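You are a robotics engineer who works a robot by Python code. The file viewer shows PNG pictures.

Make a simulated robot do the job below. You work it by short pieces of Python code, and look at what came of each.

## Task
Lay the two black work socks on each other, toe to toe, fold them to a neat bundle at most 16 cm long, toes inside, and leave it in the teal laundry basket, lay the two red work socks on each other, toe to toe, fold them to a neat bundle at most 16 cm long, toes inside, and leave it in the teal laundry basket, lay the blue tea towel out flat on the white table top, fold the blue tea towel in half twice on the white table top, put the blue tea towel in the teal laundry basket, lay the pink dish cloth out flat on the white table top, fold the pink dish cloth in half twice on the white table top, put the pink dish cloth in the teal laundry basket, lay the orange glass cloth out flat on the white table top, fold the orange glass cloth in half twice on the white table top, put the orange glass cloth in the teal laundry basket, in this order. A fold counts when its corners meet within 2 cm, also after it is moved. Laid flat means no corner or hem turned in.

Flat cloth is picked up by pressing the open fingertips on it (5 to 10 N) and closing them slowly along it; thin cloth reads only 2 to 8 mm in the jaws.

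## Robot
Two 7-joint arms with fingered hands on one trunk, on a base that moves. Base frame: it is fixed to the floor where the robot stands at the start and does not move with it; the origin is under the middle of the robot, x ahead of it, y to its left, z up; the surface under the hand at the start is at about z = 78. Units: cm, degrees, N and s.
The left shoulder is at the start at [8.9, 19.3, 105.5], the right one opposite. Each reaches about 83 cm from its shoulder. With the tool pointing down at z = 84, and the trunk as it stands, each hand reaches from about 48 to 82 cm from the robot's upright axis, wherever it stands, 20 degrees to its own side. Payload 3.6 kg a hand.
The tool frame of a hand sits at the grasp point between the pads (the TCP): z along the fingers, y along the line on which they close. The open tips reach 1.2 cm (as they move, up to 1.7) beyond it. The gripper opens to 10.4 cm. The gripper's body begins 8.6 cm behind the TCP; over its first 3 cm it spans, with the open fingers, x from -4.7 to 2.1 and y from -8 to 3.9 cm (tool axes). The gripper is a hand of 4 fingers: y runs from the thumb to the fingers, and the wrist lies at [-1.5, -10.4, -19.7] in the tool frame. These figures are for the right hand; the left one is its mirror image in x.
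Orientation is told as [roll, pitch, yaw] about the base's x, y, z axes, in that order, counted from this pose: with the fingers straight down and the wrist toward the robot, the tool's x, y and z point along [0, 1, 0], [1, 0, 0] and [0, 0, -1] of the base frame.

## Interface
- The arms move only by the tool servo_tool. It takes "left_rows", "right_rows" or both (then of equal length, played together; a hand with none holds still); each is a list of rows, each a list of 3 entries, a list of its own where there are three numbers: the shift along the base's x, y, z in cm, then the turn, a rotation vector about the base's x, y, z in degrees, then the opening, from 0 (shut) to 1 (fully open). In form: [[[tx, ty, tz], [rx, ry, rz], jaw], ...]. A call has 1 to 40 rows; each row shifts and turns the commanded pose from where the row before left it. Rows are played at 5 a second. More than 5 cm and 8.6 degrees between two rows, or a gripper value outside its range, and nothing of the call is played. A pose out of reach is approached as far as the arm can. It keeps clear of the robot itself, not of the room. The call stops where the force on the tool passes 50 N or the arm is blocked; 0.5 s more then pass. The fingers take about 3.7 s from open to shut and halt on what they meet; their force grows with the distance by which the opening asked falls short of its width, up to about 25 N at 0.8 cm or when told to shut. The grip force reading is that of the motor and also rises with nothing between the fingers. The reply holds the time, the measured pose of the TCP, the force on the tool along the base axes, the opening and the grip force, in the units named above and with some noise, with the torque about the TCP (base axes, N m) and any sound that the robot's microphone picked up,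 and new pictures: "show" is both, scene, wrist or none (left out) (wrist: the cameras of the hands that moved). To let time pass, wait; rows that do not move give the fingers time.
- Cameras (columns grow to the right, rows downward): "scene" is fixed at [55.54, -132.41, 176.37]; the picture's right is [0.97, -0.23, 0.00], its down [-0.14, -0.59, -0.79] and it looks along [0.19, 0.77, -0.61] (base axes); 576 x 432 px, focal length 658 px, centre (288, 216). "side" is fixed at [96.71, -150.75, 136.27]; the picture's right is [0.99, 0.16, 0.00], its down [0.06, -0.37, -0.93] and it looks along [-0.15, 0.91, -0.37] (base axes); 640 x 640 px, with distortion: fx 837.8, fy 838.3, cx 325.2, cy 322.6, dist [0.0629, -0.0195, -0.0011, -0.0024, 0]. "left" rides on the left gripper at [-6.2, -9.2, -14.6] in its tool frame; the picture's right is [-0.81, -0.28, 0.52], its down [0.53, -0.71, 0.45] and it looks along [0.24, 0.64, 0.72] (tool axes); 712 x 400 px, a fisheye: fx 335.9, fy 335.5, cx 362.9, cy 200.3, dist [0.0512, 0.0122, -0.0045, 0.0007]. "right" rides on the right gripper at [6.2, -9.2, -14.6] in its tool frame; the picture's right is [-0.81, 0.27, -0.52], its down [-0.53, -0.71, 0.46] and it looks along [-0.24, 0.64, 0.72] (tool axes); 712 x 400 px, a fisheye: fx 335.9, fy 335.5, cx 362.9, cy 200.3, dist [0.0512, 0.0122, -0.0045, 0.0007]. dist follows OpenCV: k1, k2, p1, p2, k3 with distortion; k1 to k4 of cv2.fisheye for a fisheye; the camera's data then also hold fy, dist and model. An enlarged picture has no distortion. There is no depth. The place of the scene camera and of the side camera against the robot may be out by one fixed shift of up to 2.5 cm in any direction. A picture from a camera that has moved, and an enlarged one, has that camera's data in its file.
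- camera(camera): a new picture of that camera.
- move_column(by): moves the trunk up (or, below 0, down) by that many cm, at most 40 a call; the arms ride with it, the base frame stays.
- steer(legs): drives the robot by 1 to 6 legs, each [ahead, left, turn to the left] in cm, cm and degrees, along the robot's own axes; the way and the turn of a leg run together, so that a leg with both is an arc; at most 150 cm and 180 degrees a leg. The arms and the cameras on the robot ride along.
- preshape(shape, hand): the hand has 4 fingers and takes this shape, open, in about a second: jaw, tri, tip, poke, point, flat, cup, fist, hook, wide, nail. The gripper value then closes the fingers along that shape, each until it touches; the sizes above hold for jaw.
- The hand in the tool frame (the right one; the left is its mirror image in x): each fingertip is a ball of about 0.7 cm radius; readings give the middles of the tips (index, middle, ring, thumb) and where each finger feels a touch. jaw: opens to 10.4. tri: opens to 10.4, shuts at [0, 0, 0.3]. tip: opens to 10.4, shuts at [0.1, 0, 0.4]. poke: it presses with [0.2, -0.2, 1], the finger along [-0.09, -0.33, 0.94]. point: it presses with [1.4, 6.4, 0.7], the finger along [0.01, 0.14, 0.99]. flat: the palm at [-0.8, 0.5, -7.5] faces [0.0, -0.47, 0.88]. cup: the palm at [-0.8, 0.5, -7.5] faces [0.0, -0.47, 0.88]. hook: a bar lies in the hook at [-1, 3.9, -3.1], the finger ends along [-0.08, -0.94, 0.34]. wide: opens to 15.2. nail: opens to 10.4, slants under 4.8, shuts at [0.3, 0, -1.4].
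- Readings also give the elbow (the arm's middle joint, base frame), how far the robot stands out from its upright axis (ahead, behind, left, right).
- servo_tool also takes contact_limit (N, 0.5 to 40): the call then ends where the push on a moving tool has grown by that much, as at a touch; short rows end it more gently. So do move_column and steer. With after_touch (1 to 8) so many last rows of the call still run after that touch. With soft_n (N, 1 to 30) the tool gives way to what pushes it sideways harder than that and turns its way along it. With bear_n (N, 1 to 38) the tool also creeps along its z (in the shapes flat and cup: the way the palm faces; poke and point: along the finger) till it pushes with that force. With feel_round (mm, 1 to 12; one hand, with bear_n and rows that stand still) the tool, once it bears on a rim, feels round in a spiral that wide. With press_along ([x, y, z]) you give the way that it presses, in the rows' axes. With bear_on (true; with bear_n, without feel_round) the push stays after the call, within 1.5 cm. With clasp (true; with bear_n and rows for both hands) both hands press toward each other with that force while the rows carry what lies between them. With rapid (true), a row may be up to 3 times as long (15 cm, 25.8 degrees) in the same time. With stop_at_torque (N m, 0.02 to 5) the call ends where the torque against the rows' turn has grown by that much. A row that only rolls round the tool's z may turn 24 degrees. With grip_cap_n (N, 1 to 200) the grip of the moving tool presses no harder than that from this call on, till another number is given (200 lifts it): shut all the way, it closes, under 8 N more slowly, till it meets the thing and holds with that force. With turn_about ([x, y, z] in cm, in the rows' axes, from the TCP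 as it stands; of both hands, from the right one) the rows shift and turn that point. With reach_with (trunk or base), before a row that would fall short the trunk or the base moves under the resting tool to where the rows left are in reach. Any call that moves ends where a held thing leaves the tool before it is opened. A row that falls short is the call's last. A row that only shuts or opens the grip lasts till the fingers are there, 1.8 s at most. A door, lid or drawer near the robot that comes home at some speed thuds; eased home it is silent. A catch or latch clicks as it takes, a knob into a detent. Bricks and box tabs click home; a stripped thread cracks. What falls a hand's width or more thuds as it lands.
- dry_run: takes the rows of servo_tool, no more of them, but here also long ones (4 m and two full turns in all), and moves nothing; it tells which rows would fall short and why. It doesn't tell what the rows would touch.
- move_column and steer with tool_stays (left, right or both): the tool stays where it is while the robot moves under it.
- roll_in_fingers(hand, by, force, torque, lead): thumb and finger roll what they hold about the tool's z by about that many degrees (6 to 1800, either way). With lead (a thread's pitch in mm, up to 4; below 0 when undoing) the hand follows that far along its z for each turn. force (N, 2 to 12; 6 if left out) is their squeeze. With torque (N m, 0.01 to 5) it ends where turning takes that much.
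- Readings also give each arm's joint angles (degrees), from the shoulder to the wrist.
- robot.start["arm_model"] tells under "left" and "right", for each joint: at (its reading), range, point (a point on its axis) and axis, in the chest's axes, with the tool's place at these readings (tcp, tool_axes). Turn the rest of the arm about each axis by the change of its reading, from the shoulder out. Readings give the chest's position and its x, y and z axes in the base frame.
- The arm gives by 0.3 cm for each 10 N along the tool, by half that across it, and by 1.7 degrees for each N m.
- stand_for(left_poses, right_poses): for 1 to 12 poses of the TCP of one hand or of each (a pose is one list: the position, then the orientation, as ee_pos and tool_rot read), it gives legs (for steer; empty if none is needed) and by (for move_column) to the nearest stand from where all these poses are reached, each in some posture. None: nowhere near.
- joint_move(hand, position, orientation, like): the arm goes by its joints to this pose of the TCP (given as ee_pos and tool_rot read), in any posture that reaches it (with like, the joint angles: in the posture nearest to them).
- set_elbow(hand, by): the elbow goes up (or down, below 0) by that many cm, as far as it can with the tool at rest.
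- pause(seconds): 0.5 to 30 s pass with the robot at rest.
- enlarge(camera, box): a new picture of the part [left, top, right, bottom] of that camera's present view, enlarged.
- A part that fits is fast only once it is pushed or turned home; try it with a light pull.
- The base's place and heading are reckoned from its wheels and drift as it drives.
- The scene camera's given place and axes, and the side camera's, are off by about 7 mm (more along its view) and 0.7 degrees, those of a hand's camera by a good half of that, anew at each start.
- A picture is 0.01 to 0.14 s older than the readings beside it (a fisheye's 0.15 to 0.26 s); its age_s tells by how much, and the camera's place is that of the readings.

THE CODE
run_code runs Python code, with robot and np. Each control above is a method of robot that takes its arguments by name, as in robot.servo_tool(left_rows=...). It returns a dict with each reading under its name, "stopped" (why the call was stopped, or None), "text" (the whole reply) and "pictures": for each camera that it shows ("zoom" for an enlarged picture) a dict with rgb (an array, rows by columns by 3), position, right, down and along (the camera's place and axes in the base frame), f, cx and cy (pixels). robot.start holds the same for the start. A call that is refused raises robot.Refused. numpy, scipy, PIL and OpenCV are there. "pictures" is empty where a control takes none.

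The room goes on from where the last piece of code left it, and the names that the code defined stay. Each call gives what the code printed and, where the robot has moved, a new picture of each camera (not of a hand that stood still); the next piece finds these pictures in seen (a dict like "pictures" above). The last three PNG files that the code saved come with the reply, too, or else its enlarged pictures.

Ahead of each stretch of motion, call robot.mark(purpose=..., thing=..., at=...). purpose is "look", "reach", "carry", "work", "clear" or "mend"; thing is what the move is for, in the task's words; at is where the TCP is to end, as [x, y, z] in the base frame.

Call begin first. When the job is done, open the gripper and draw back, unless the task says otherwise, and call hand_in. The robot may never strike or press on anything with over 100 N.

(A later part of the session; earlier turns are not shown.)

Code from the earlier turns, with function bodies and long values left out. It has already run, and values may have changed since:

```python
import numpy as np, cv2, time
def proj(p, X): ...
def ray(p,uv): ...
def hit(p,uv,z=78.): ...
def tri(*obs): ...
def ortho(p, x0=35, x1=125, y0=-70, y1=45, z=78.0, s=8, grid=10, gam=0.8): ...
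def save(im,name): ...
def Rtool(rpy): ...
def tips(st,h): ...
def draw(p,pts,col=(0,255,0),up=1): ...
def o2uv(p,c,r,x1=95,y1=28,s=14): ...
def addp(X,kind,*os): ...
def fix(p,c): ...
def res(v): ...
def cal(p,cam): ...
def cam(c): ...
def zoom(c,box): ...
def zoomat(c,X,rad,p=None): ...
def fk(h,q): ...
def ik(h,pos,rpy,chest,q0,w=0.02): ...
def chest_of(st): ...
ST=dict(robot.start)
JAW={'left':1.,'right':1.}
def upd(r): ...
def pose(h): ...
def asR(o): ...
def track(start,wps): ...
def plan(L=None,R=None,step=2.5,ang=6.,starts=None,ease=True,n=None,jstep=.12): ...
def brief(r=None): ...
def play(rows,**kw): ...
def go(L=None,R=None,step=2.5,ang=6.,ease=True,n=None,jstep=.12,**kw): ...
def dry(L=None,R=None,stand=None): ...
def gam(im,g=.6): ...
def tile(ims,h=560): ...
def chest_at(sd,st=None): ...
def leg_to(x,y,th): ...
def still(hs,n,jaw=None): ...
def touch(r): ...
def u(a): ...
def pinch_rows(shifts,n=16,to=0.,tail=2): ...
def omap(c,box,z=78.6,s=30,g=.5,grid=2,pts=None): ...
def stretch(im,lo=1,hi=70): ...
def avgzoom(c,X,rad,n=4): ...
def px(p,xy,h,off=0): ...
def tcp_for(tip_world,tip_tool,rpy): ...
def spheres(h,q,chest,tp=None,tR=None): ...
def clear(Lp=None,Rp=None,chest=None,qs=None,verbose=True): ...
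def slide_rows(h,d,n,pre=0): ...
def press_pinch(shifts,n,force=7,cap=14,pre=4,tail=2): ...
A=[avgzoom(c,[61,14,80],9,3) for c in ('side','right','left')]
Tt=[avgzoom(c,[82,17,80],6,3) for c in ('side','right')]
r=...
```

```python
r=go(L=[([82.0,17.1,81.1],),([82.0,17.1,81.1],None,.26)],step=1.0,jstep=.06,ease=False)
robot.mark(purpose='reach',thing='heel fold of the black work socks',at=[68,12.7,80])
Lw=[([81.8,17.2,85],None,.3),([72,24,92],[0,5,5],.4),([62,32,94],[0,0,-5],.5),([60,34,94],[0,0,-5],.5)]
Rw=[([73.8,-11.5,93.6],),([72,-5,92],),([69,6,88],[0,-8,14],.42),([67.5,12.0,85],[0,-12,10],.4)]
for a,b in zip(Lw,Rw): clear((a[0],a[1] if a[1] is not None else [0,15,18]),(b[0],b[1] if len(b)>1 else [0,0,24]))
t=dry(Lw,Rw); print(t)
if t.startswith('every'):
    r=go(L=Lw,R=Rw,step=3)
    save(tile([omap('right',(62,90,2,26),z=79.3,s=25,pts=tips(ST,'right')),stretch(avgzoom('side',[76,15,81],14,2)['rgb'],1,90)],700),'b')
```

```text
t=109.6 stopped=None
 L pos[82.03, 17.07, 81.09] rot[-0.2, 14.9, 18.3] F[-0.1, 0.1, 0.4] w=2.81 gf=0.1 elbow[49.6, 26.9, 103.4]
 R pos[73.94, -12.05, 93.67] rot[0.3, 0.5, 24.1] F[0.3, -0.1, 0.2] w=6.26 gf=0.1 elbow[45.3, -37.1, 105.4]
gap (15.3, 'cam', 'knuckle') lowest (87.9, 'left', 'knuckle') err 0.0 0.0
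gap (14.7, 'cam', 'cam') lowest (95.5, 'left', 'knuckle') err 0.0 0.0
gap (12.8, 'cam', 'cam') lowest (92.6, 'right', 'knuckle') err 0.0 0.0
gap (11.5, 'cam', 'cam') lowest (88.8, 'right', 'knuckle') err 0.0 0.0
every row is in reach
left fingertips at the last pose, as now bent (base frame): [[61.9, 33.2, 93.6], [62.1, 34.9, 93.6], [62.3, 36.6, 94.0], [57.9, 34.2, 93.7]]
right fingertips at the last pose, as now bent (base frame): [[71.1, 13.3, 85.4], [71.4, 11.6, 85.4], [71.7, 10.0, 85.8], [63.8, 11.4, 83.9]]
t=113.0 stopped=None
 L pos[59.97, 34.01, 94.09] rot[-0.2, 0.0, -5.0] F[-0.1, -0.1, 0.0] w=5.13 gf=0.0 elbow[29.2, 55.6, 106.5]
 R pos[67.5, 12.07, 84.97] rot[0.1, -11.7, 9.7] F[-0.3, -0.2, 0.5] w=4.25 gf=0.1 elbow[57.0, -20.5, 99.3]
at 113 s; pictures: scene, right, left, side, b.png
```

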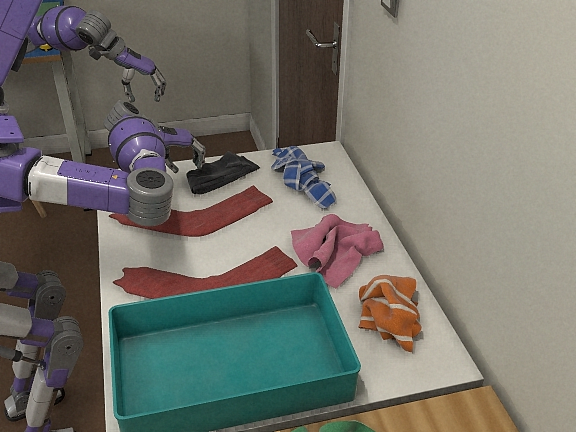

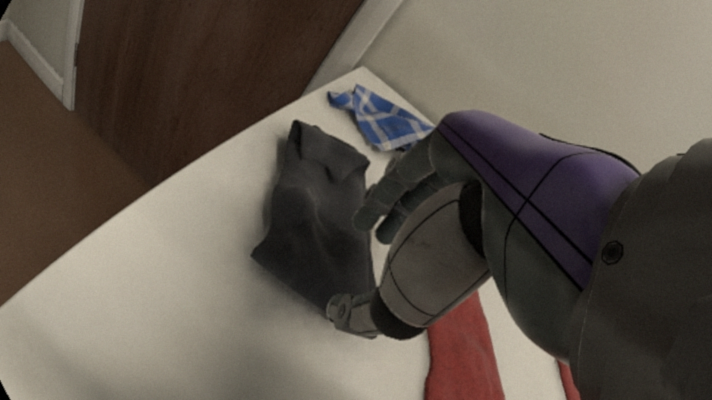

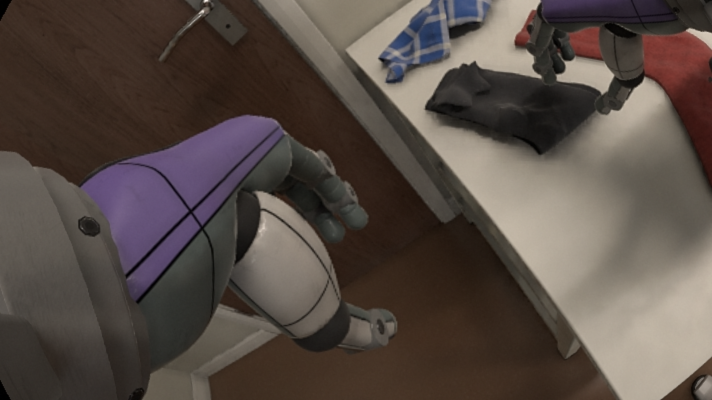

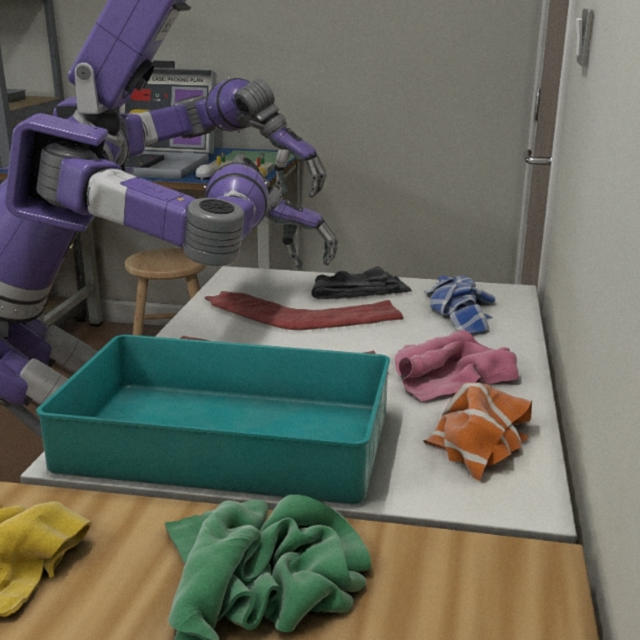

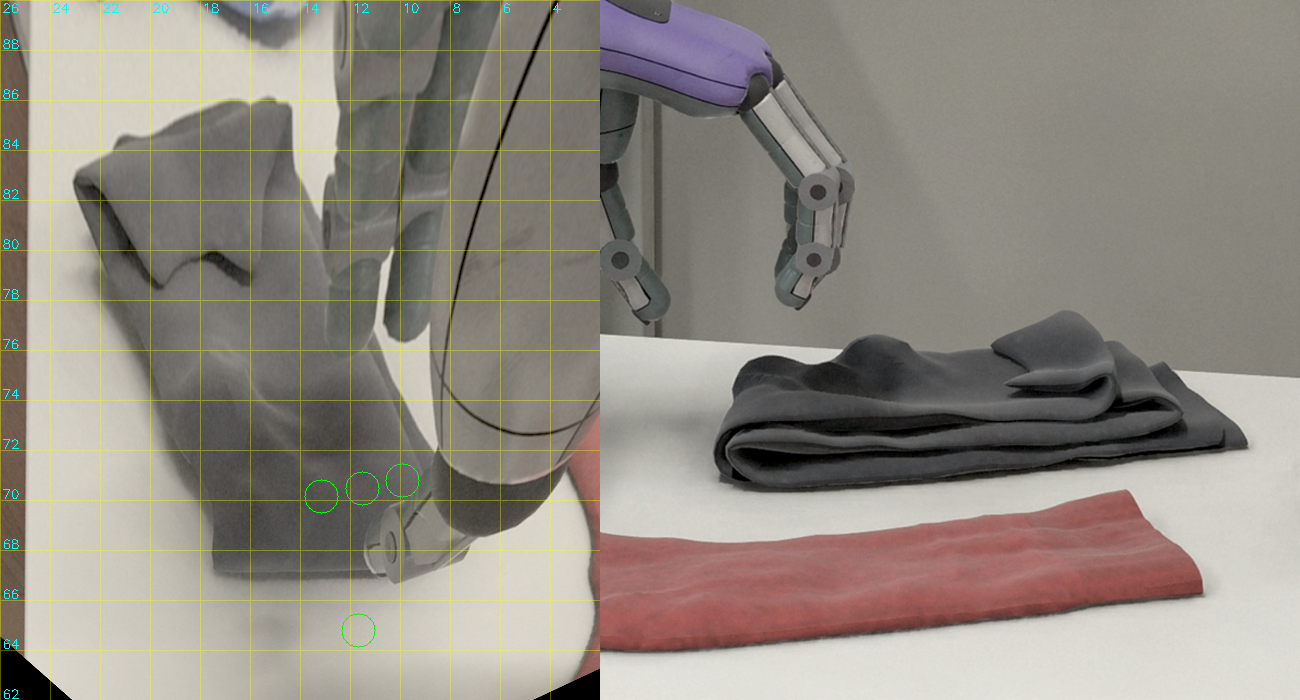

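```python
def tf_pose(org,yaw,T,F,roll=0):
    """thumb and finger tip centres as (distance along yaw from org, z) -> (tcp, rpy, jaw)"""
    T=np.array(T,float);F=np.array(F,float); d=F-T; w=np.linalg.norm(d)-1.35
    pitch=-np.degrees(np.arctan2(d[1],d[0]))-np.degrees(.08/max(np.linalg.norm(d),2)); o=[roll,pitch,yaw]; m=(T+F)/2
    c=np.array([org[0],org[1],0.])+u(yaw)*m[0]+[0,0,m[1]]
    return (c-Rtool(o)[:,2]*.35,o,float(np.clip(w/10.45,0,1)))
org=(67.1,12.7); yw=6
g0=tf_pose(org,yw,(-1.5,78.85),(3.5,79.7)); g1=tf_pose(org,yw,(-.3,78.95),(3.4,79.62)); g2=tf_pose(org,yw,(1.1,79.7),(3.1,79.6)); print(g0,g1,g2)
f2=[([70,13,84.5],[0,0,6]),([74,14,88],[0,8,10]),([79.5,16,87.5],[0,18,16]),([83.3,17.7,84],[0,25,20])]
print(dry(None,[g0,g1,g2]+f2))
r=go(R=[(g0[0]+[0,0,2],g0[1],g0[2]),g0],step=1.2,contact_limit=8)
r=go(R=[g1,g2,(g2[0],g2[1],0.),(g2[0],g2[1],0.)],step=.25,ang=2,jstep=.03,ease=False,grip_cap_n=14); touch(r)
save(tile([stretch(avgzoom('side',[70,13,80],8,2)['rgb'],1,90),stretch(avgzoom('right',[69,13,80],7,2)['rgb']),stretch(avgzoom('left',[70,13,80],8,2)['rgb'],1,90)],640),'b')
```

```text
(array([68.0307794 , 12.79782886, 79.6190814 ]), [0, np.float64(-10.551811383657883), 6], 0.3561469285352035) (array([68.57221384, 12.85473591, 79.62799438]), [0, np.float64(-11.48296295268839), 6], 0.23063855199679995) (array([69.19197964, 12.91987592, 79.99998247]), [0, np.float64(0.5734334742511811), 6], 0.062440042052639144)
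right hand would fall short: row 7 (row 7: the arm is stretched; short by 0.8 cm and 1.0 degrees; the last pose is in reach with the trunk moved by -10.0 cm; with reach_with the robot looks for a place from which the rows are in reach)
right fingertips at the last pose, as now bent (base frame): [[85.3, 19.0, 82.5], [85.9, 17.5, 82.5], [86.7, 16.0, 82.8], [80.8, 16.7, 84.9]]
t=115.7 stopped=None
 L pos[59.96, 33.99, 94.1] rot[-0.2, 0.0, -5.0] F[0.0, -0.1, 0.1] w=5.13 gf=0.2 elbow[29.2, 55.6, 106.5]
 R pos[68.01, 12.79, 79.79] rot[0.0, -10.9, 6.3] F[-0.8, -0.8, 4.3] w=3.8 gf=0.1 elbow[56.6, -19.1, 96.3]
t=119.3 stopped=None
 L pos[59.96, 33.99, 94.1] rot[-0.2, 0.0, -5.0] F[-0.2, 0.0, 0.1] w=5.13 gf=0.1 elbow[29.3, 55.6, 106.5]
 R pos[69.19, 12.91, 79.96] rot[-0.5, 0.6, 5.8] F[-0.2, 0.5, 3.2] w=1.03 gf=14.1 elbow[57.2, -18.2, 97.6]
   left_fingertips: [[-0.65, 3.21, 0.41], [1.09, 3.25, 0.41], [2.84, 3.31, -0.07], [0.05, -3.47, 0.2]]
   right_fingertips: [[0.47, 1.07, 0.31], [-1.13, 1.33, 0.25], [-2.75, 0.98, -0.01], [0.11, -0.44, -0.01]]
at 119 s; pictures: scene, right, side, b.png
```

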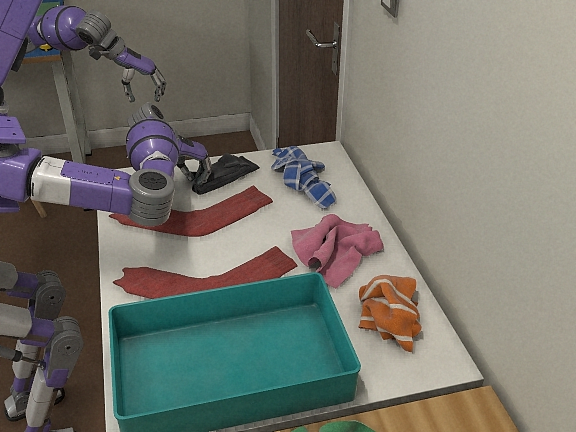

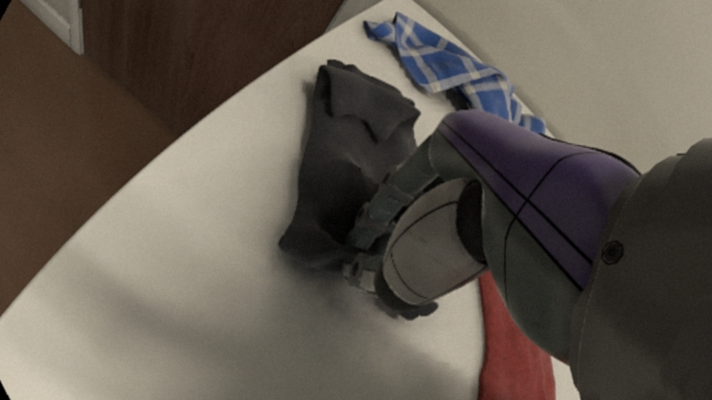

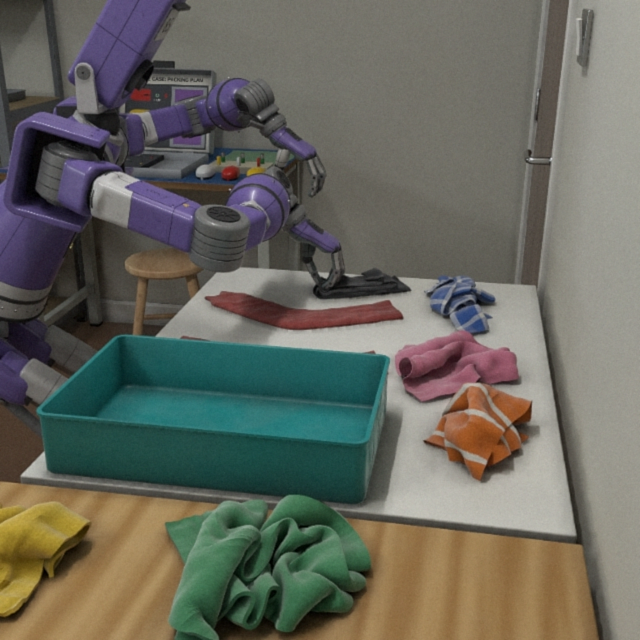

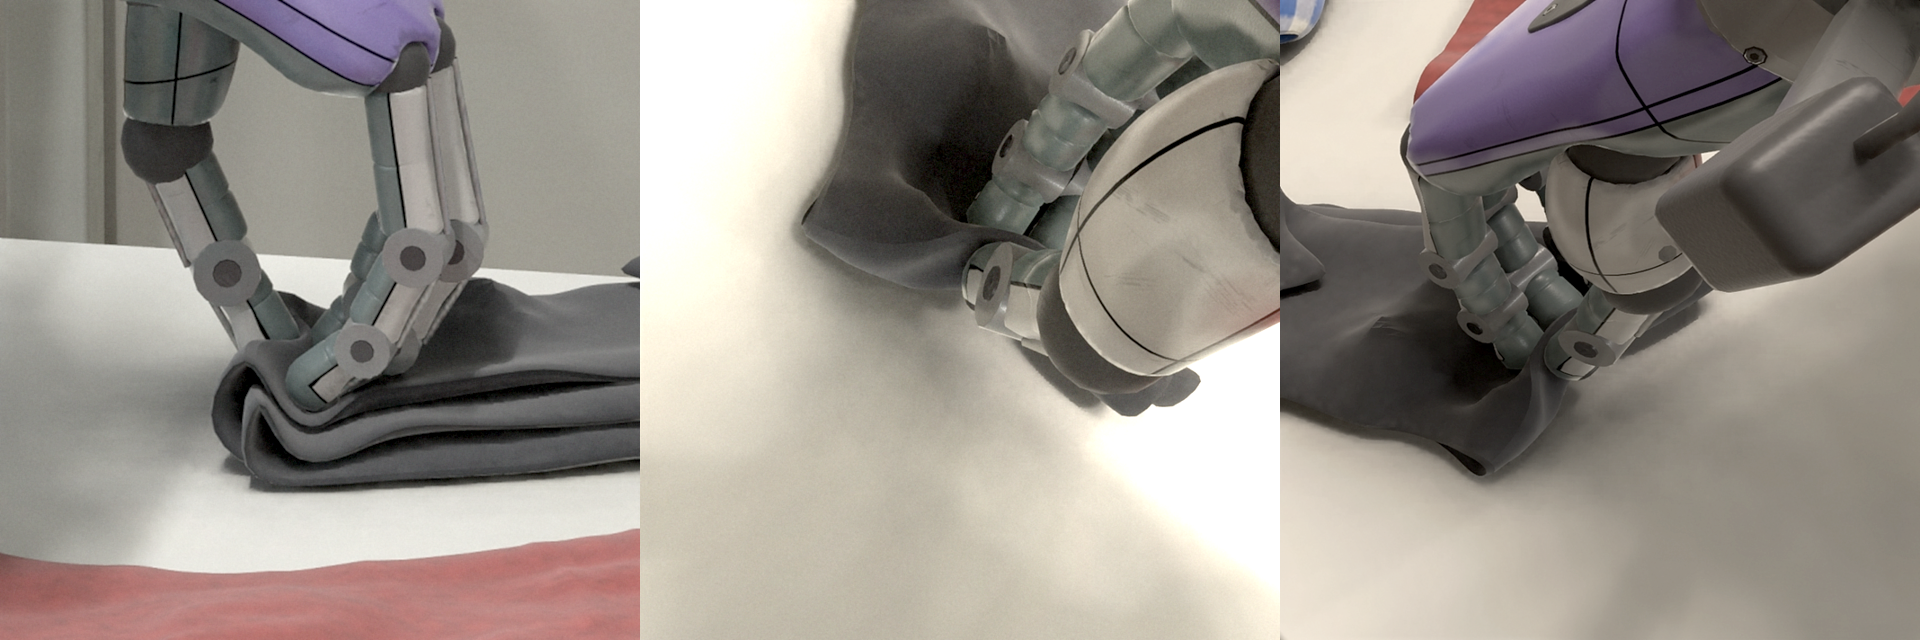

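```python
f2=[([70,13.1,84],[0,0,7]),([73.5,14.2,88],[0,6,11]),([78.5,15.8,89],[0,13,15]),([82.5,17.3,86.5],[0,18,18]),([84,17.9,84],[0,18,19])]
t=dry(None,f2); print(t)
if t.startswith('every'):
    robot.mark(purpose='work',thing='black work socks (second fold)',at=[84,17.9,83])
    r=go(R=f2,step=1.6)
    save(tile([stretch(avgzoom('side',[80,16,81],10,2)['rgb'],1,90),stretch(avgzoom('scene',[80,16,81],10,2)['rgb'],1,90),stretch(avgzoom('left',[80,17,81],10,2)['rgb'],1,90)],600),'b')
```

```text
every row is in reach
right fingertips at the last pose, as now bent (base frame): [[84.7, 18.6, 83.3], [85.4, 17.2, 83.3], [85.7, 15.5, 83.6], [83.6, 17.8, 84.0]]
t=123.1 stopped=None
 L pos[59.99, 33.99, 94.09] rot[-0.2, 0.0, -5.0] F[-0.1, -0.2, 0.0] w=5.13 gf=0.0 elbow[29.2, 55.6, 106.6]
 R pos[84.06, 17.83, 83.86] rot[0.1, 18.1, 19.0] F[0.0, 0.5, -0.4] w=0.95 gf=14.2 elbow[57.6, -1.8, 104.0]
at 125 s; pictures: scene, right, side, b.png
```

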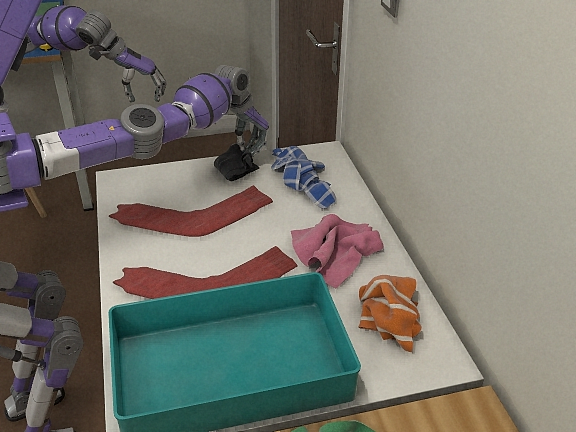

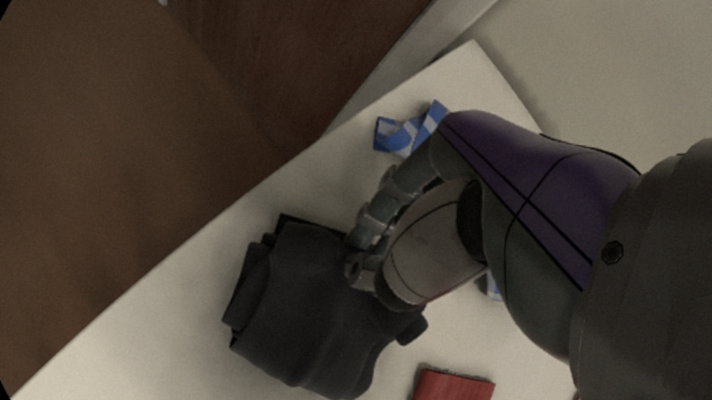

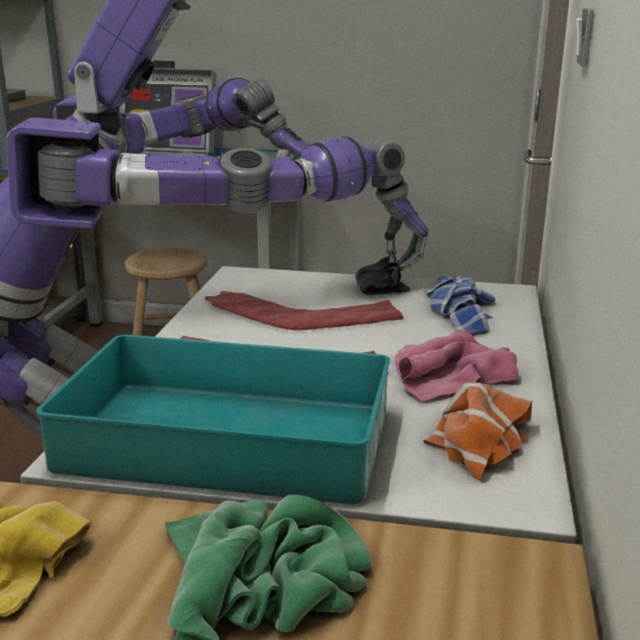

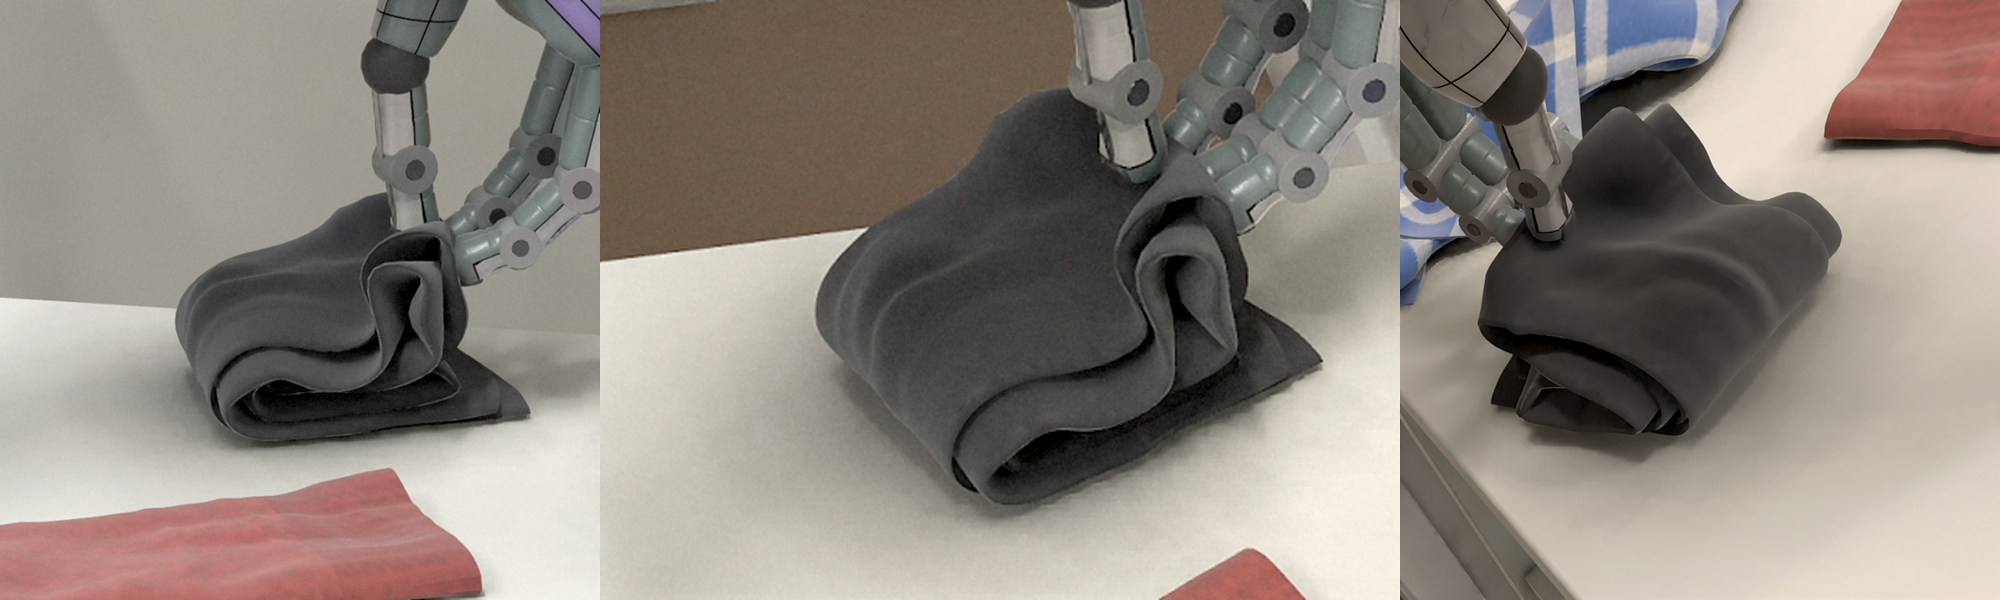

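```python
W=[([84.8,18.1,82.8],[0,10,19]),([85.6,18.4,82.4],[0,4,19],.14),([87.0,18.9,81.6],[0,-6,19],.3),([87.6,19.1,81.3],[0,-10,19],.32)]
t=dry(None,W); print(t)
if t.startswith('every'):
    r=go(R=W,step=.6,ang=3,jstep=.05,contact_limit=8)
    save(tile([stretch(avgzoom('side',[81,16,81],10,2)['rgb'],1,90),stretch(avgzoom('scene',[81,16,81],10,2)['rgb'],1,90),stretch(avgzoom('left',[81,17,81],10,2)['rgb'],1,90)],600),'b')
```

```text
every row is in reach
right fingertips at the last pose, as now bent (base frame): [[88.4, 20.1, 81.3], [89.1, 18.5, 81.3], [89.2, 16.7, 81.5], [87.2, 19.1, 81.3]]
t=131.2 stopped=None
 L pos[59.98, 34.0, 94.09] rot[-0.2, 0.0, -4.9] F[-0.2, -0.1, 0.1] w=5.13 gf=0.0 elbow[29.2, 55.6, 106.6]
 R pos[87.53, 19.1, 81.37] rot[0.2, -9.7, 19.0] F[-0.5, -0.2, 1.3] w=3.44 gf=0.0 elbow[58.3, -10.3, 98.91]
at 132 s; pictures: scene, right, side, b.png
```

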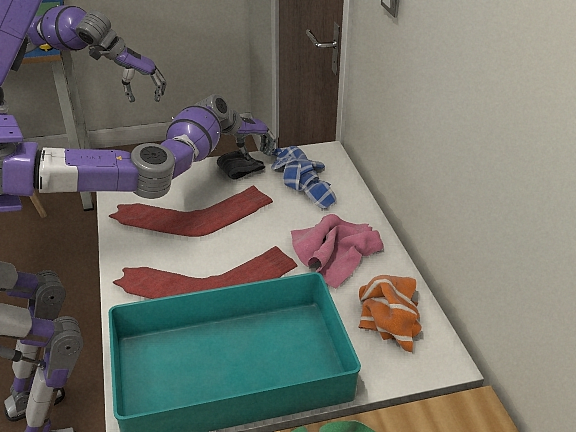

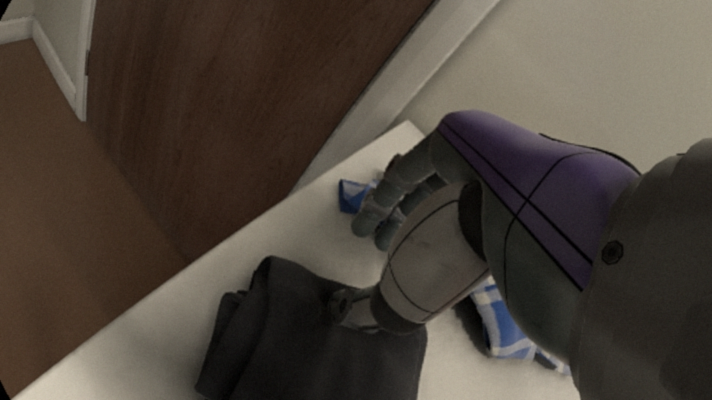

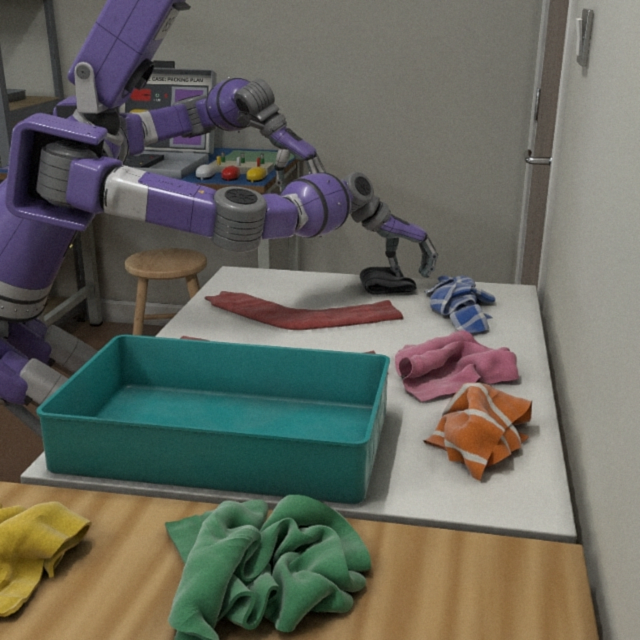

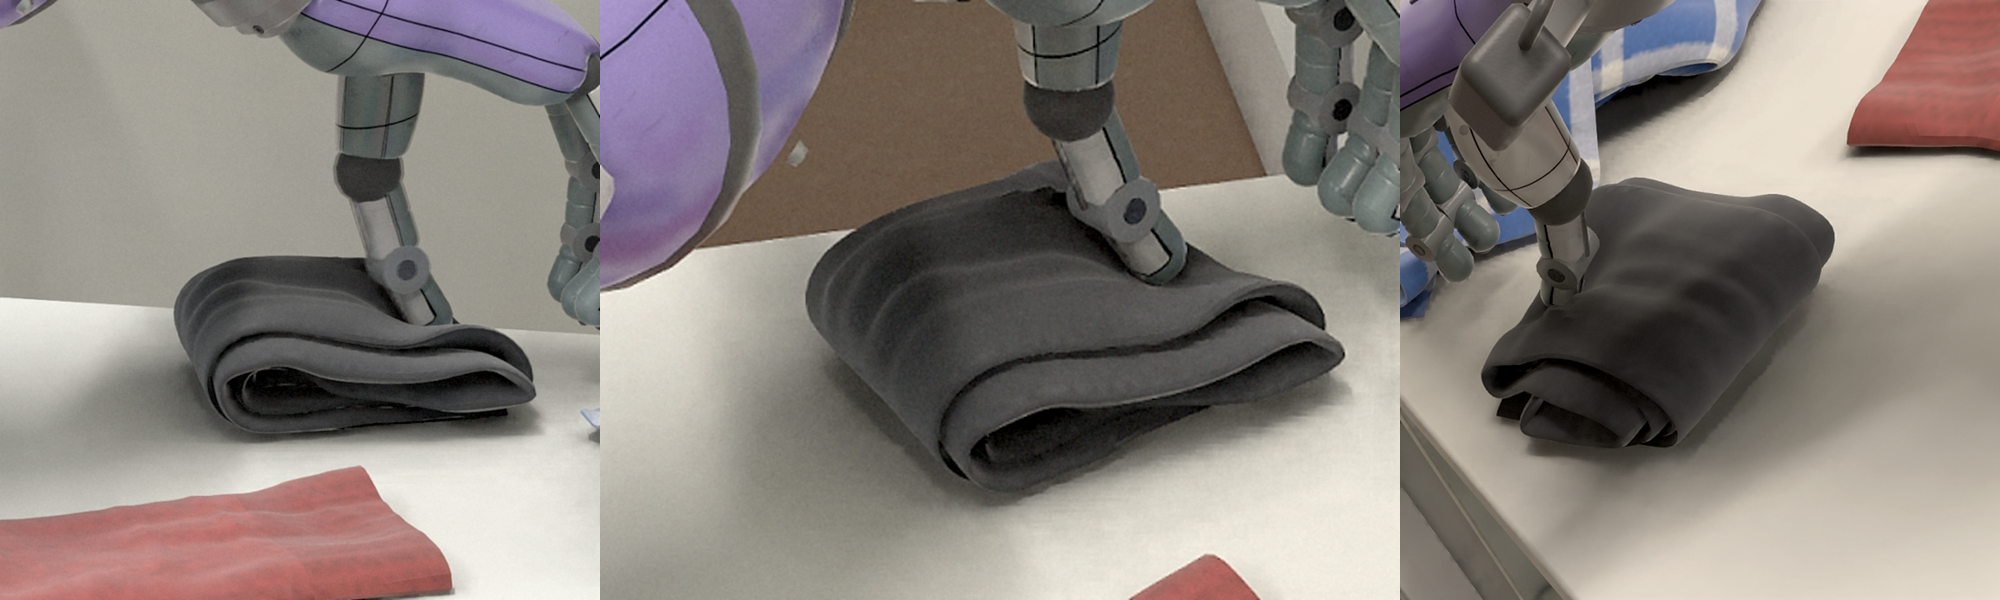

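```python
ch=chest_of(ST); qn=np.array(ST['right_joint angles'])
for o in ([0,0,110],[15,0,110],[-15,0,110],[-25,0,110],[15,0,-70],[25,0,-70]):
    q,e,pts=ik('right',[81.5,17,79],o,ch,qn); print(o,q,e,pts[5],Rtool(o)[:,2].round(2))
for o in ([-15,0,110],[-22,0,110],[-22,0,105]):
    print(o,dry(None,[([85,18,87],[0,-5,30]),([81.5,17,88],[o[0],0,70]),([81.5,17,86],o),([81.5,17,79],o),([81,15,90],),([70,-20,96],[0,0,60]),([60,-45,95],[0,0,10]),([60,-46,81],)]))
save(omap('left',(72,92,8,26),z=80.5,s=35),'a')
```

```text
[0, 0, 110] [115.   0. -50.  11.  86. -85. -90.] 1.46 [85.  7. 99.] [ 0.  0. -1.]
[15, 0, 110] [117.   1. -68.  11. 105. -90. -82.] 5.61 [85.  7. 99.] [-0.24 -0.09 -0.97]
[-15, 0, 110] [104.  15. -52.  49.  85. -74. -79.] 0.0 [82.  6. 98.] [ 0.24  0.09 -0.97]
[-25, 0, 110] [100.  23. -56.  65.  85. -64. -77.] 0.0 [79.  5. 98.] [ 0.4   0.14 -0.91]
[15, 0, -70] [ 109.   -3.  -72.   47.   28. -106.  130.] 0.0 [72. 25. 98.] [ 0.24  0.09 -0.97]
[25, 0, -70] [ 103.    2.  -69.   61.   17. -107.  137.] 0.0 [69. 24. 96.] [ 0.4   0.14 -0.91]
[-15, 0, 110] every row is in reach
right fingertips at the last pose, as now bent (base frame): [[62.3, -44.9, 80.6], [62.6, -46.6, 80.6], [62.9, -48.3, 80.9], [57.6, -46.4, 80.6]]
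[-22, 0, 110] every row is in reach
right fingertips at the last pose, as now bent (base frame): [[62.3, -44.9, 80.6], [62.6, -46.6, 80.6], [62.9, -48.3, 80.9], [57.6, -46.4, 80.6]]
[-22, 0, 105] every row is in reach
right fingertips at the last pose, as now bent (base frame): [[62.3, -44.9, 80.6], [62.6, -46.6, 80.6], [62.9, -48.3, 80.9], [57.6, -46.4, 80.6]]
at 132 s; pictures: scene, side, a.png
```

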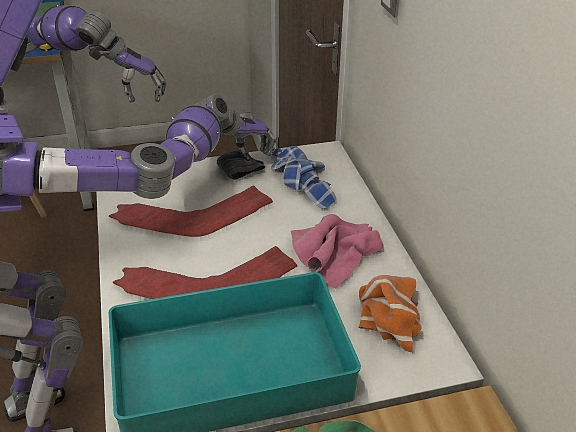

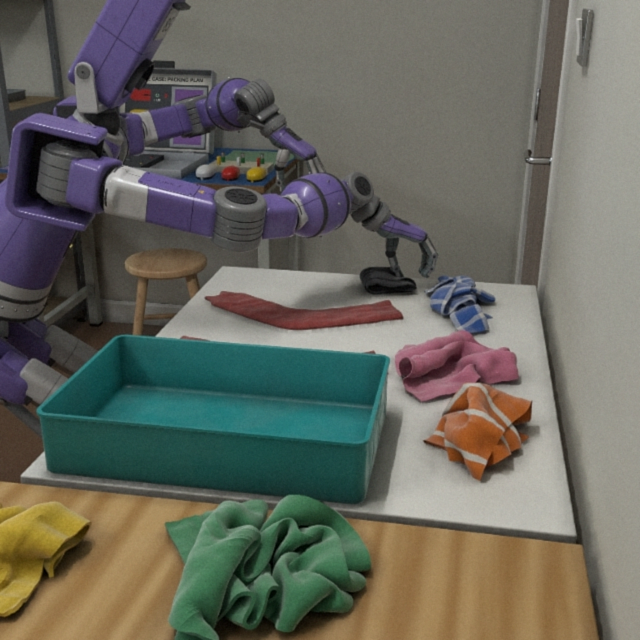

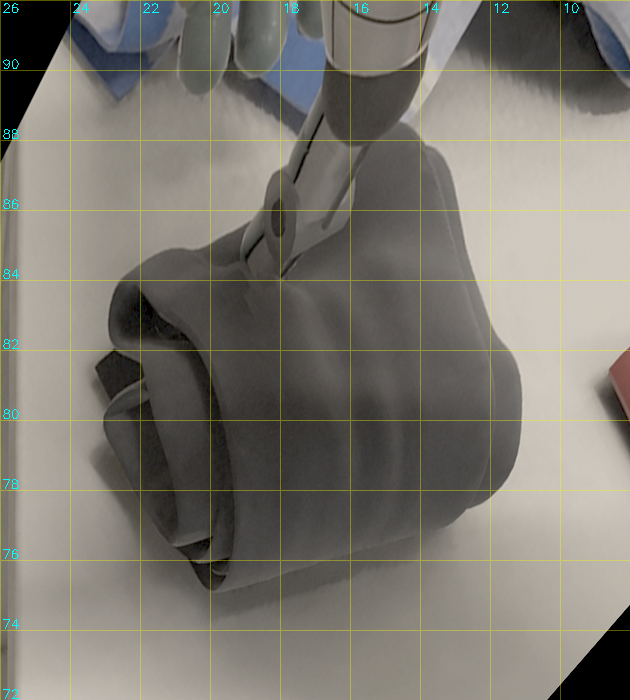

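```python
robot.mark(purpose='reach',thing='black sock bundle',at=[81,17.3,79.3])
r=go(R=[([86.5,18.7,85],[0,-8,22],.4),([83,17.5,88],[-8,0,65],.7),([80.5,17.2,87],[-13,0,108],1.)],step=2.5,ang=7.5)
r=upd(robot.preshape(shape='wide',hand='right')); JAW['right']=1.; touch(r)
r=go(R=[([80.6,17.4,83],None,.82)],step=1.5,jstep=.05); touch(r); print(tips(ST,'right').round(1))
save(tile([omap('left',(72,92,8,28),z=79,s=30,pts=tips(ST,'right')),stretch(avgzoom('scene',[81,16,81],11,2)['rgb'],1,90)],600),'a')
```

```text
t=135.2 stopped=None
 L pos[59.99, 33.99, 94.06] rot[-0.2, 0.0, -5.0] F[-0.1, -0.1, -0.1] w=5.13 gf=0.1 elbow[29.2, 55.6, 106.6]
 R pos[80.54, 17.28, 86.93] rot[-13.2, -0.4, 108.1] F[-0.2, -0.6, 0.6] w=9.61 gf=0.1 elbow[58.8, -11.7, 101.5]
   left_fingertips: [[-0.65, 3.21, 0.41], [1.09, 3.25, 0.41], [2.84, 3.31, -0.07], [0.05, -3.47, 0.2]]
   right_fingertips: [[0.58, 8.09, -1.31], [-1.09, 8.27, -1.2], [-2.7, 8.08, -1.5], [-0.05, -8.29, -1.35]]
t=137.9 stopped=None
 L pos[59.99, 34.0, 94.07] rot[-0.2, 0.0, -5.0] F[-0.2, 0.0, -0.1] w=5.13 gf=0.1 elbow[29.2, 55.6, 106.5]
 R pos[80.62, 17.38, 82.98] rot[-13.2, -0.4, 107.9] F[-0.5, -0.4, 0.6] w=12.64 gf=0.1 elbow[58.5, -11.7, 99.9]
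   left_fingertips: [[-0.65, 3.21, 0.41], [1.09, 3.25, 0.41], [2.84, 3.31, -0.07], [0.05, -3.47, 0.2]]
   right_fingertips: [[0.62, 6.97, -0.26], [-1.07, 6.9, -0.2], [-2.72, 7.0, -0.62], [-0.1, -7.15, -0.55]]
[[77.8 23.8 83.1]
 [79.4 24.2 83.5]
 [80.9 24.8 84.3]
 [82.8 10.6 83.5]]
at 138 s; pictures: scene, right, side, a.png
```

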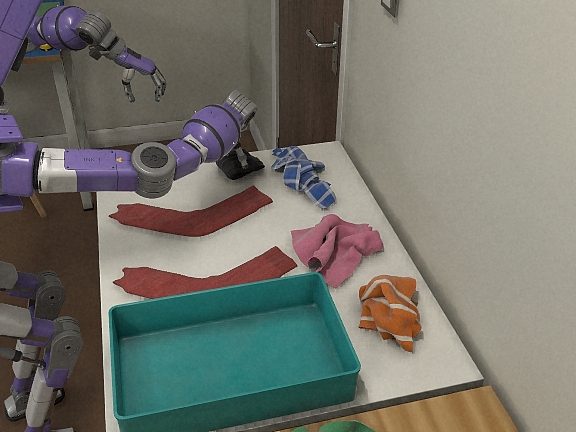

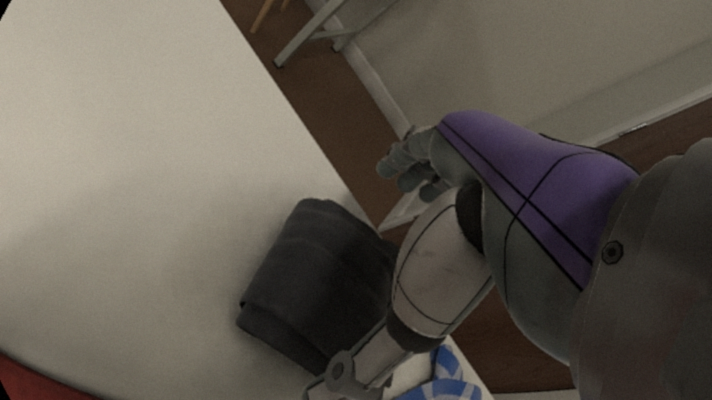

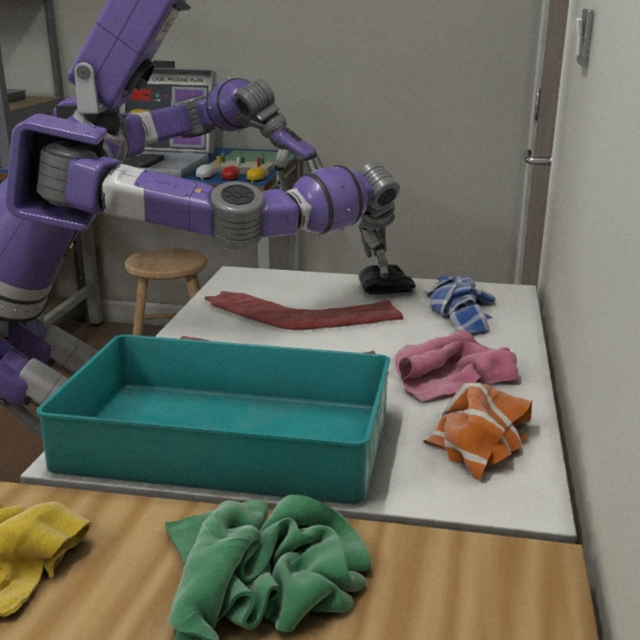

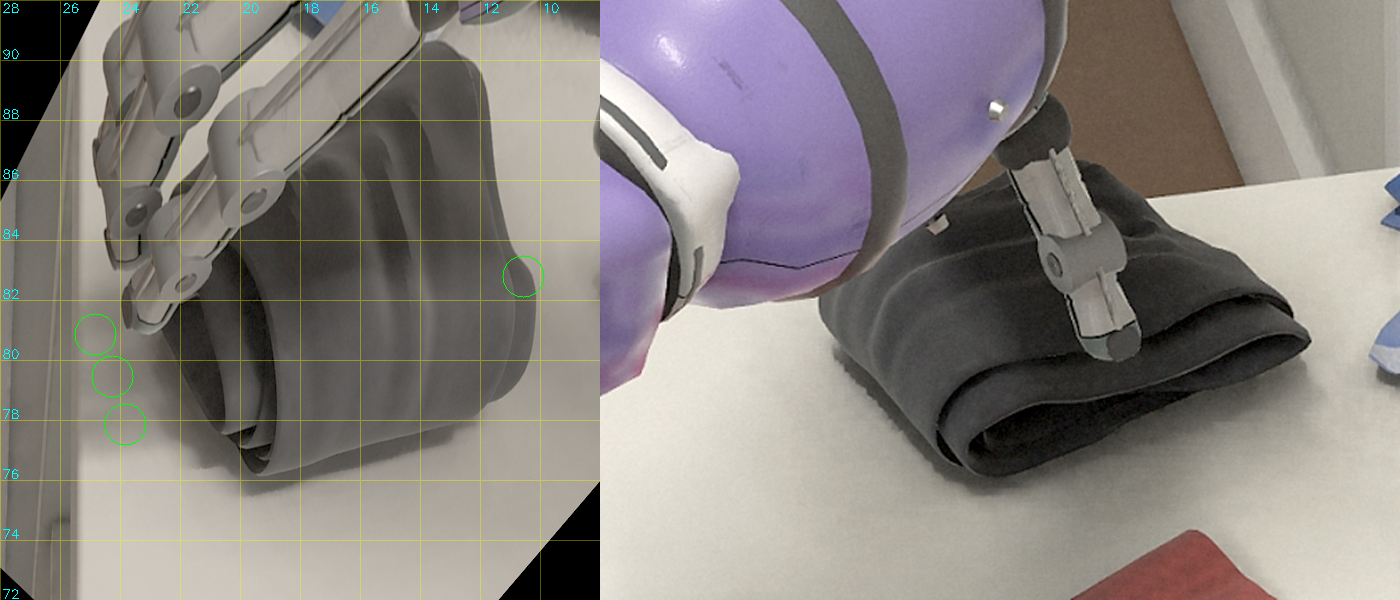

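```python
o=[-11,-1.5,108]
r=go(R=[([81.4,17.5,80.5],o),([81.5,17.5,78.75],o)],step=1.2,contact_limit=5); print(tips(ST,'right').round(1))
r=go(R=[([81.5,17.5,79.2],None,.68),([81.5,17.5,79.25],[-11,-.5,108],.37)],step=.3,jstep=.035,ease=False,grip_cap_n=8); touch(r); print(tips(ST,'right').round(1))
save(tile([stretch(avgzoom(c,[81,17,81],9,2)['rgb'],1,90) for c in ('scene','right','left')],600),'a')
```

```text
t=140.1 stopped=None
 L pos[59.99, 33.99, 94.06] rot[-0.2, 0.0, -5.0] F[-0.1, 0.0, 0.0] w=5.13 gf=0.0 elbow[29.2, 55.6, 106.5]
 R pos[81.48, 17.47, 78.71] rot[-11.1, -1.3, 108.4] F[0.1, -0.3, 0.4] w=12.38 gf=0.1 elbow[58.2, -9.0, 98.5]
[[78.7 23.9 79. ]
 [80.3 24.3 79.3]
 [81.7 24.9 80. ]
 [83.6 10.8 79. ]]
t=143.4 stopped=None
 L pos[59.97, 33.99, 94.07] rot[-0.2, 0.0, -4.9] F[-0.2, -0.2, 0.1] w=5.13 gf=0.0 elbow[29.2, 55.6, 106.5]
 R pos[81.55, 17.49, 79.41] rot[-10.8, -0.4, 107.8] F[0.1, -0.8, 3.8] w=8.39 gf=8.2 elbow[58.3, -8.8, 99.0]
   left_fingertips: [[-0.65, 3.21, 0.41], [1.09, 3.25, 0.41], [2.84, 3.31, -0.07], [0.05, -3.47, 0.2]]
   right_fingertips: [[0.56, 4.48, 0.47], [-1.15, 4.91, 0.39], [-2.88, 4.61, -0.06], [0.01, -4.07, 0.42]]
   right_touch: [[0.98, 4.88, 1.22], -, -, [0.38, -4.61, 1.13]]
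[[79.7 21.6 78.9]
 [81.2 22.5 79.3]
 [82.8 22.7 80. ]
 [82.9 13.6 79. ]]
at 144 s; pictures: scene, right, side, a.png
```

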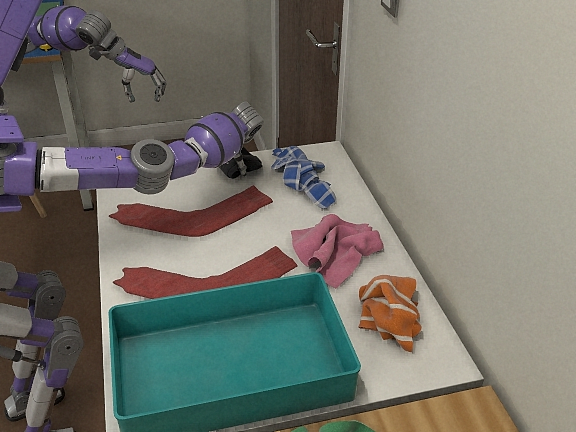

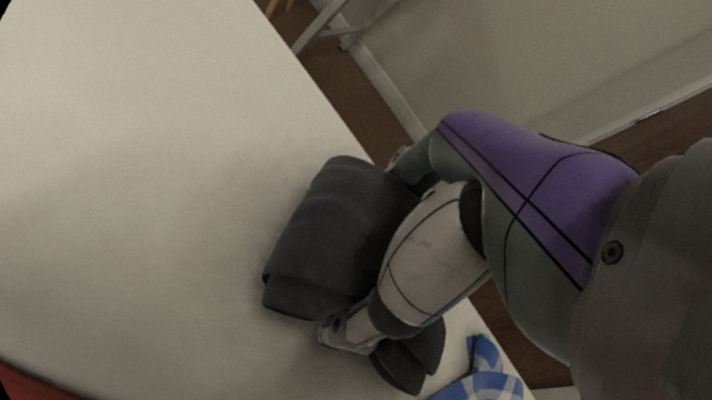

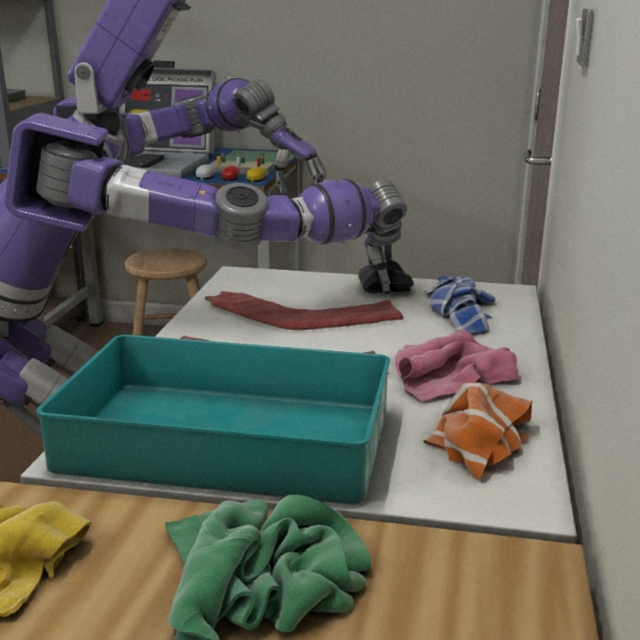

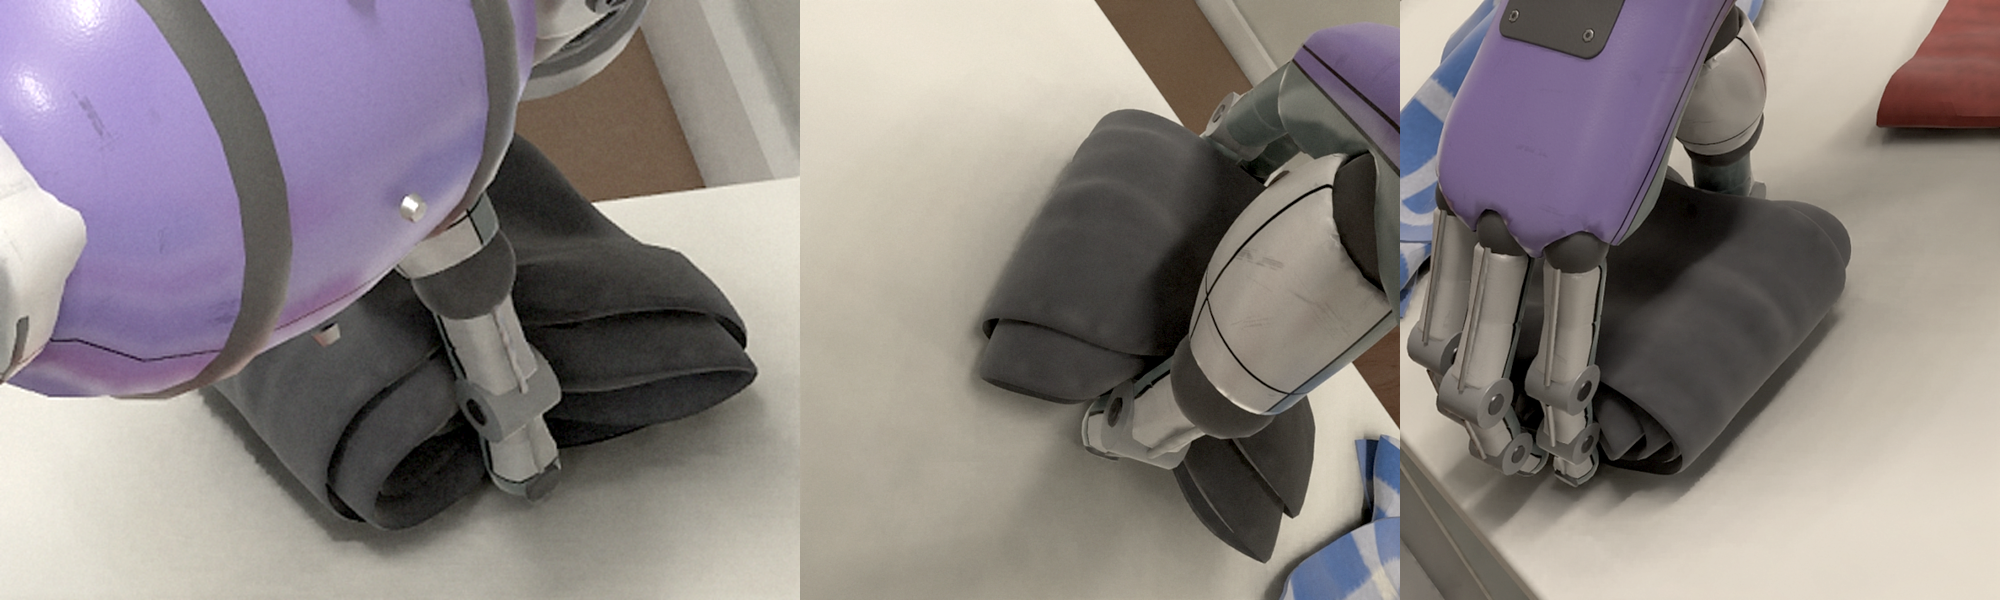

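```python
r=play({'right_rows':[[[0,0,.28],[0,0,0],.36]]+still(['right'],7,.36)['right_rows']},grip_cap_n=10); brief(); touch(r); print(tips(ST,'right').round(1))
save(tile([stretch(avgzoom(c,[81,17,81],9,2)['rgb'],1,90) for c in ('side','right','left')],600),'a')
```

```text
t=145.4 stopped=None
 L pos[59.99, 33.99, 94.06] rot[-0.2, 0.0, -5.0] F[-0.1, -0.2, 0.0] w=5.13 gf=0.0 elbow[29.2, 55.6, 106.5]
 R pos[81.55, 17.49, 79.53] rot[-10.8, -0.6, 107.8] F[-0.3, -0.2, 1.0] w=4.12 gf=0.7 elbow[58.3, -8.9, 99.0]
   left_fingertips: [[-0.65, 3.21, 0.41], [1.09, 3.25, 0.41], [2.84, 3.31, -0.07], [0.05, -3.47, 0.2]]
   right_fingertips: [[0.57, 2.71, 0.39], [-1.09, 3.0, 0.29], [-2.86, 2.35, 0.03], [0.03, -2.72, 0.28]]
[[80.3 19.9 79.1]
 [81.7 20.7 79.5]
 [83.5 20.6 80.1]
 [82.4 14.9 79.2]]
at 146 s; pictures: scene, right, side, a.png
```

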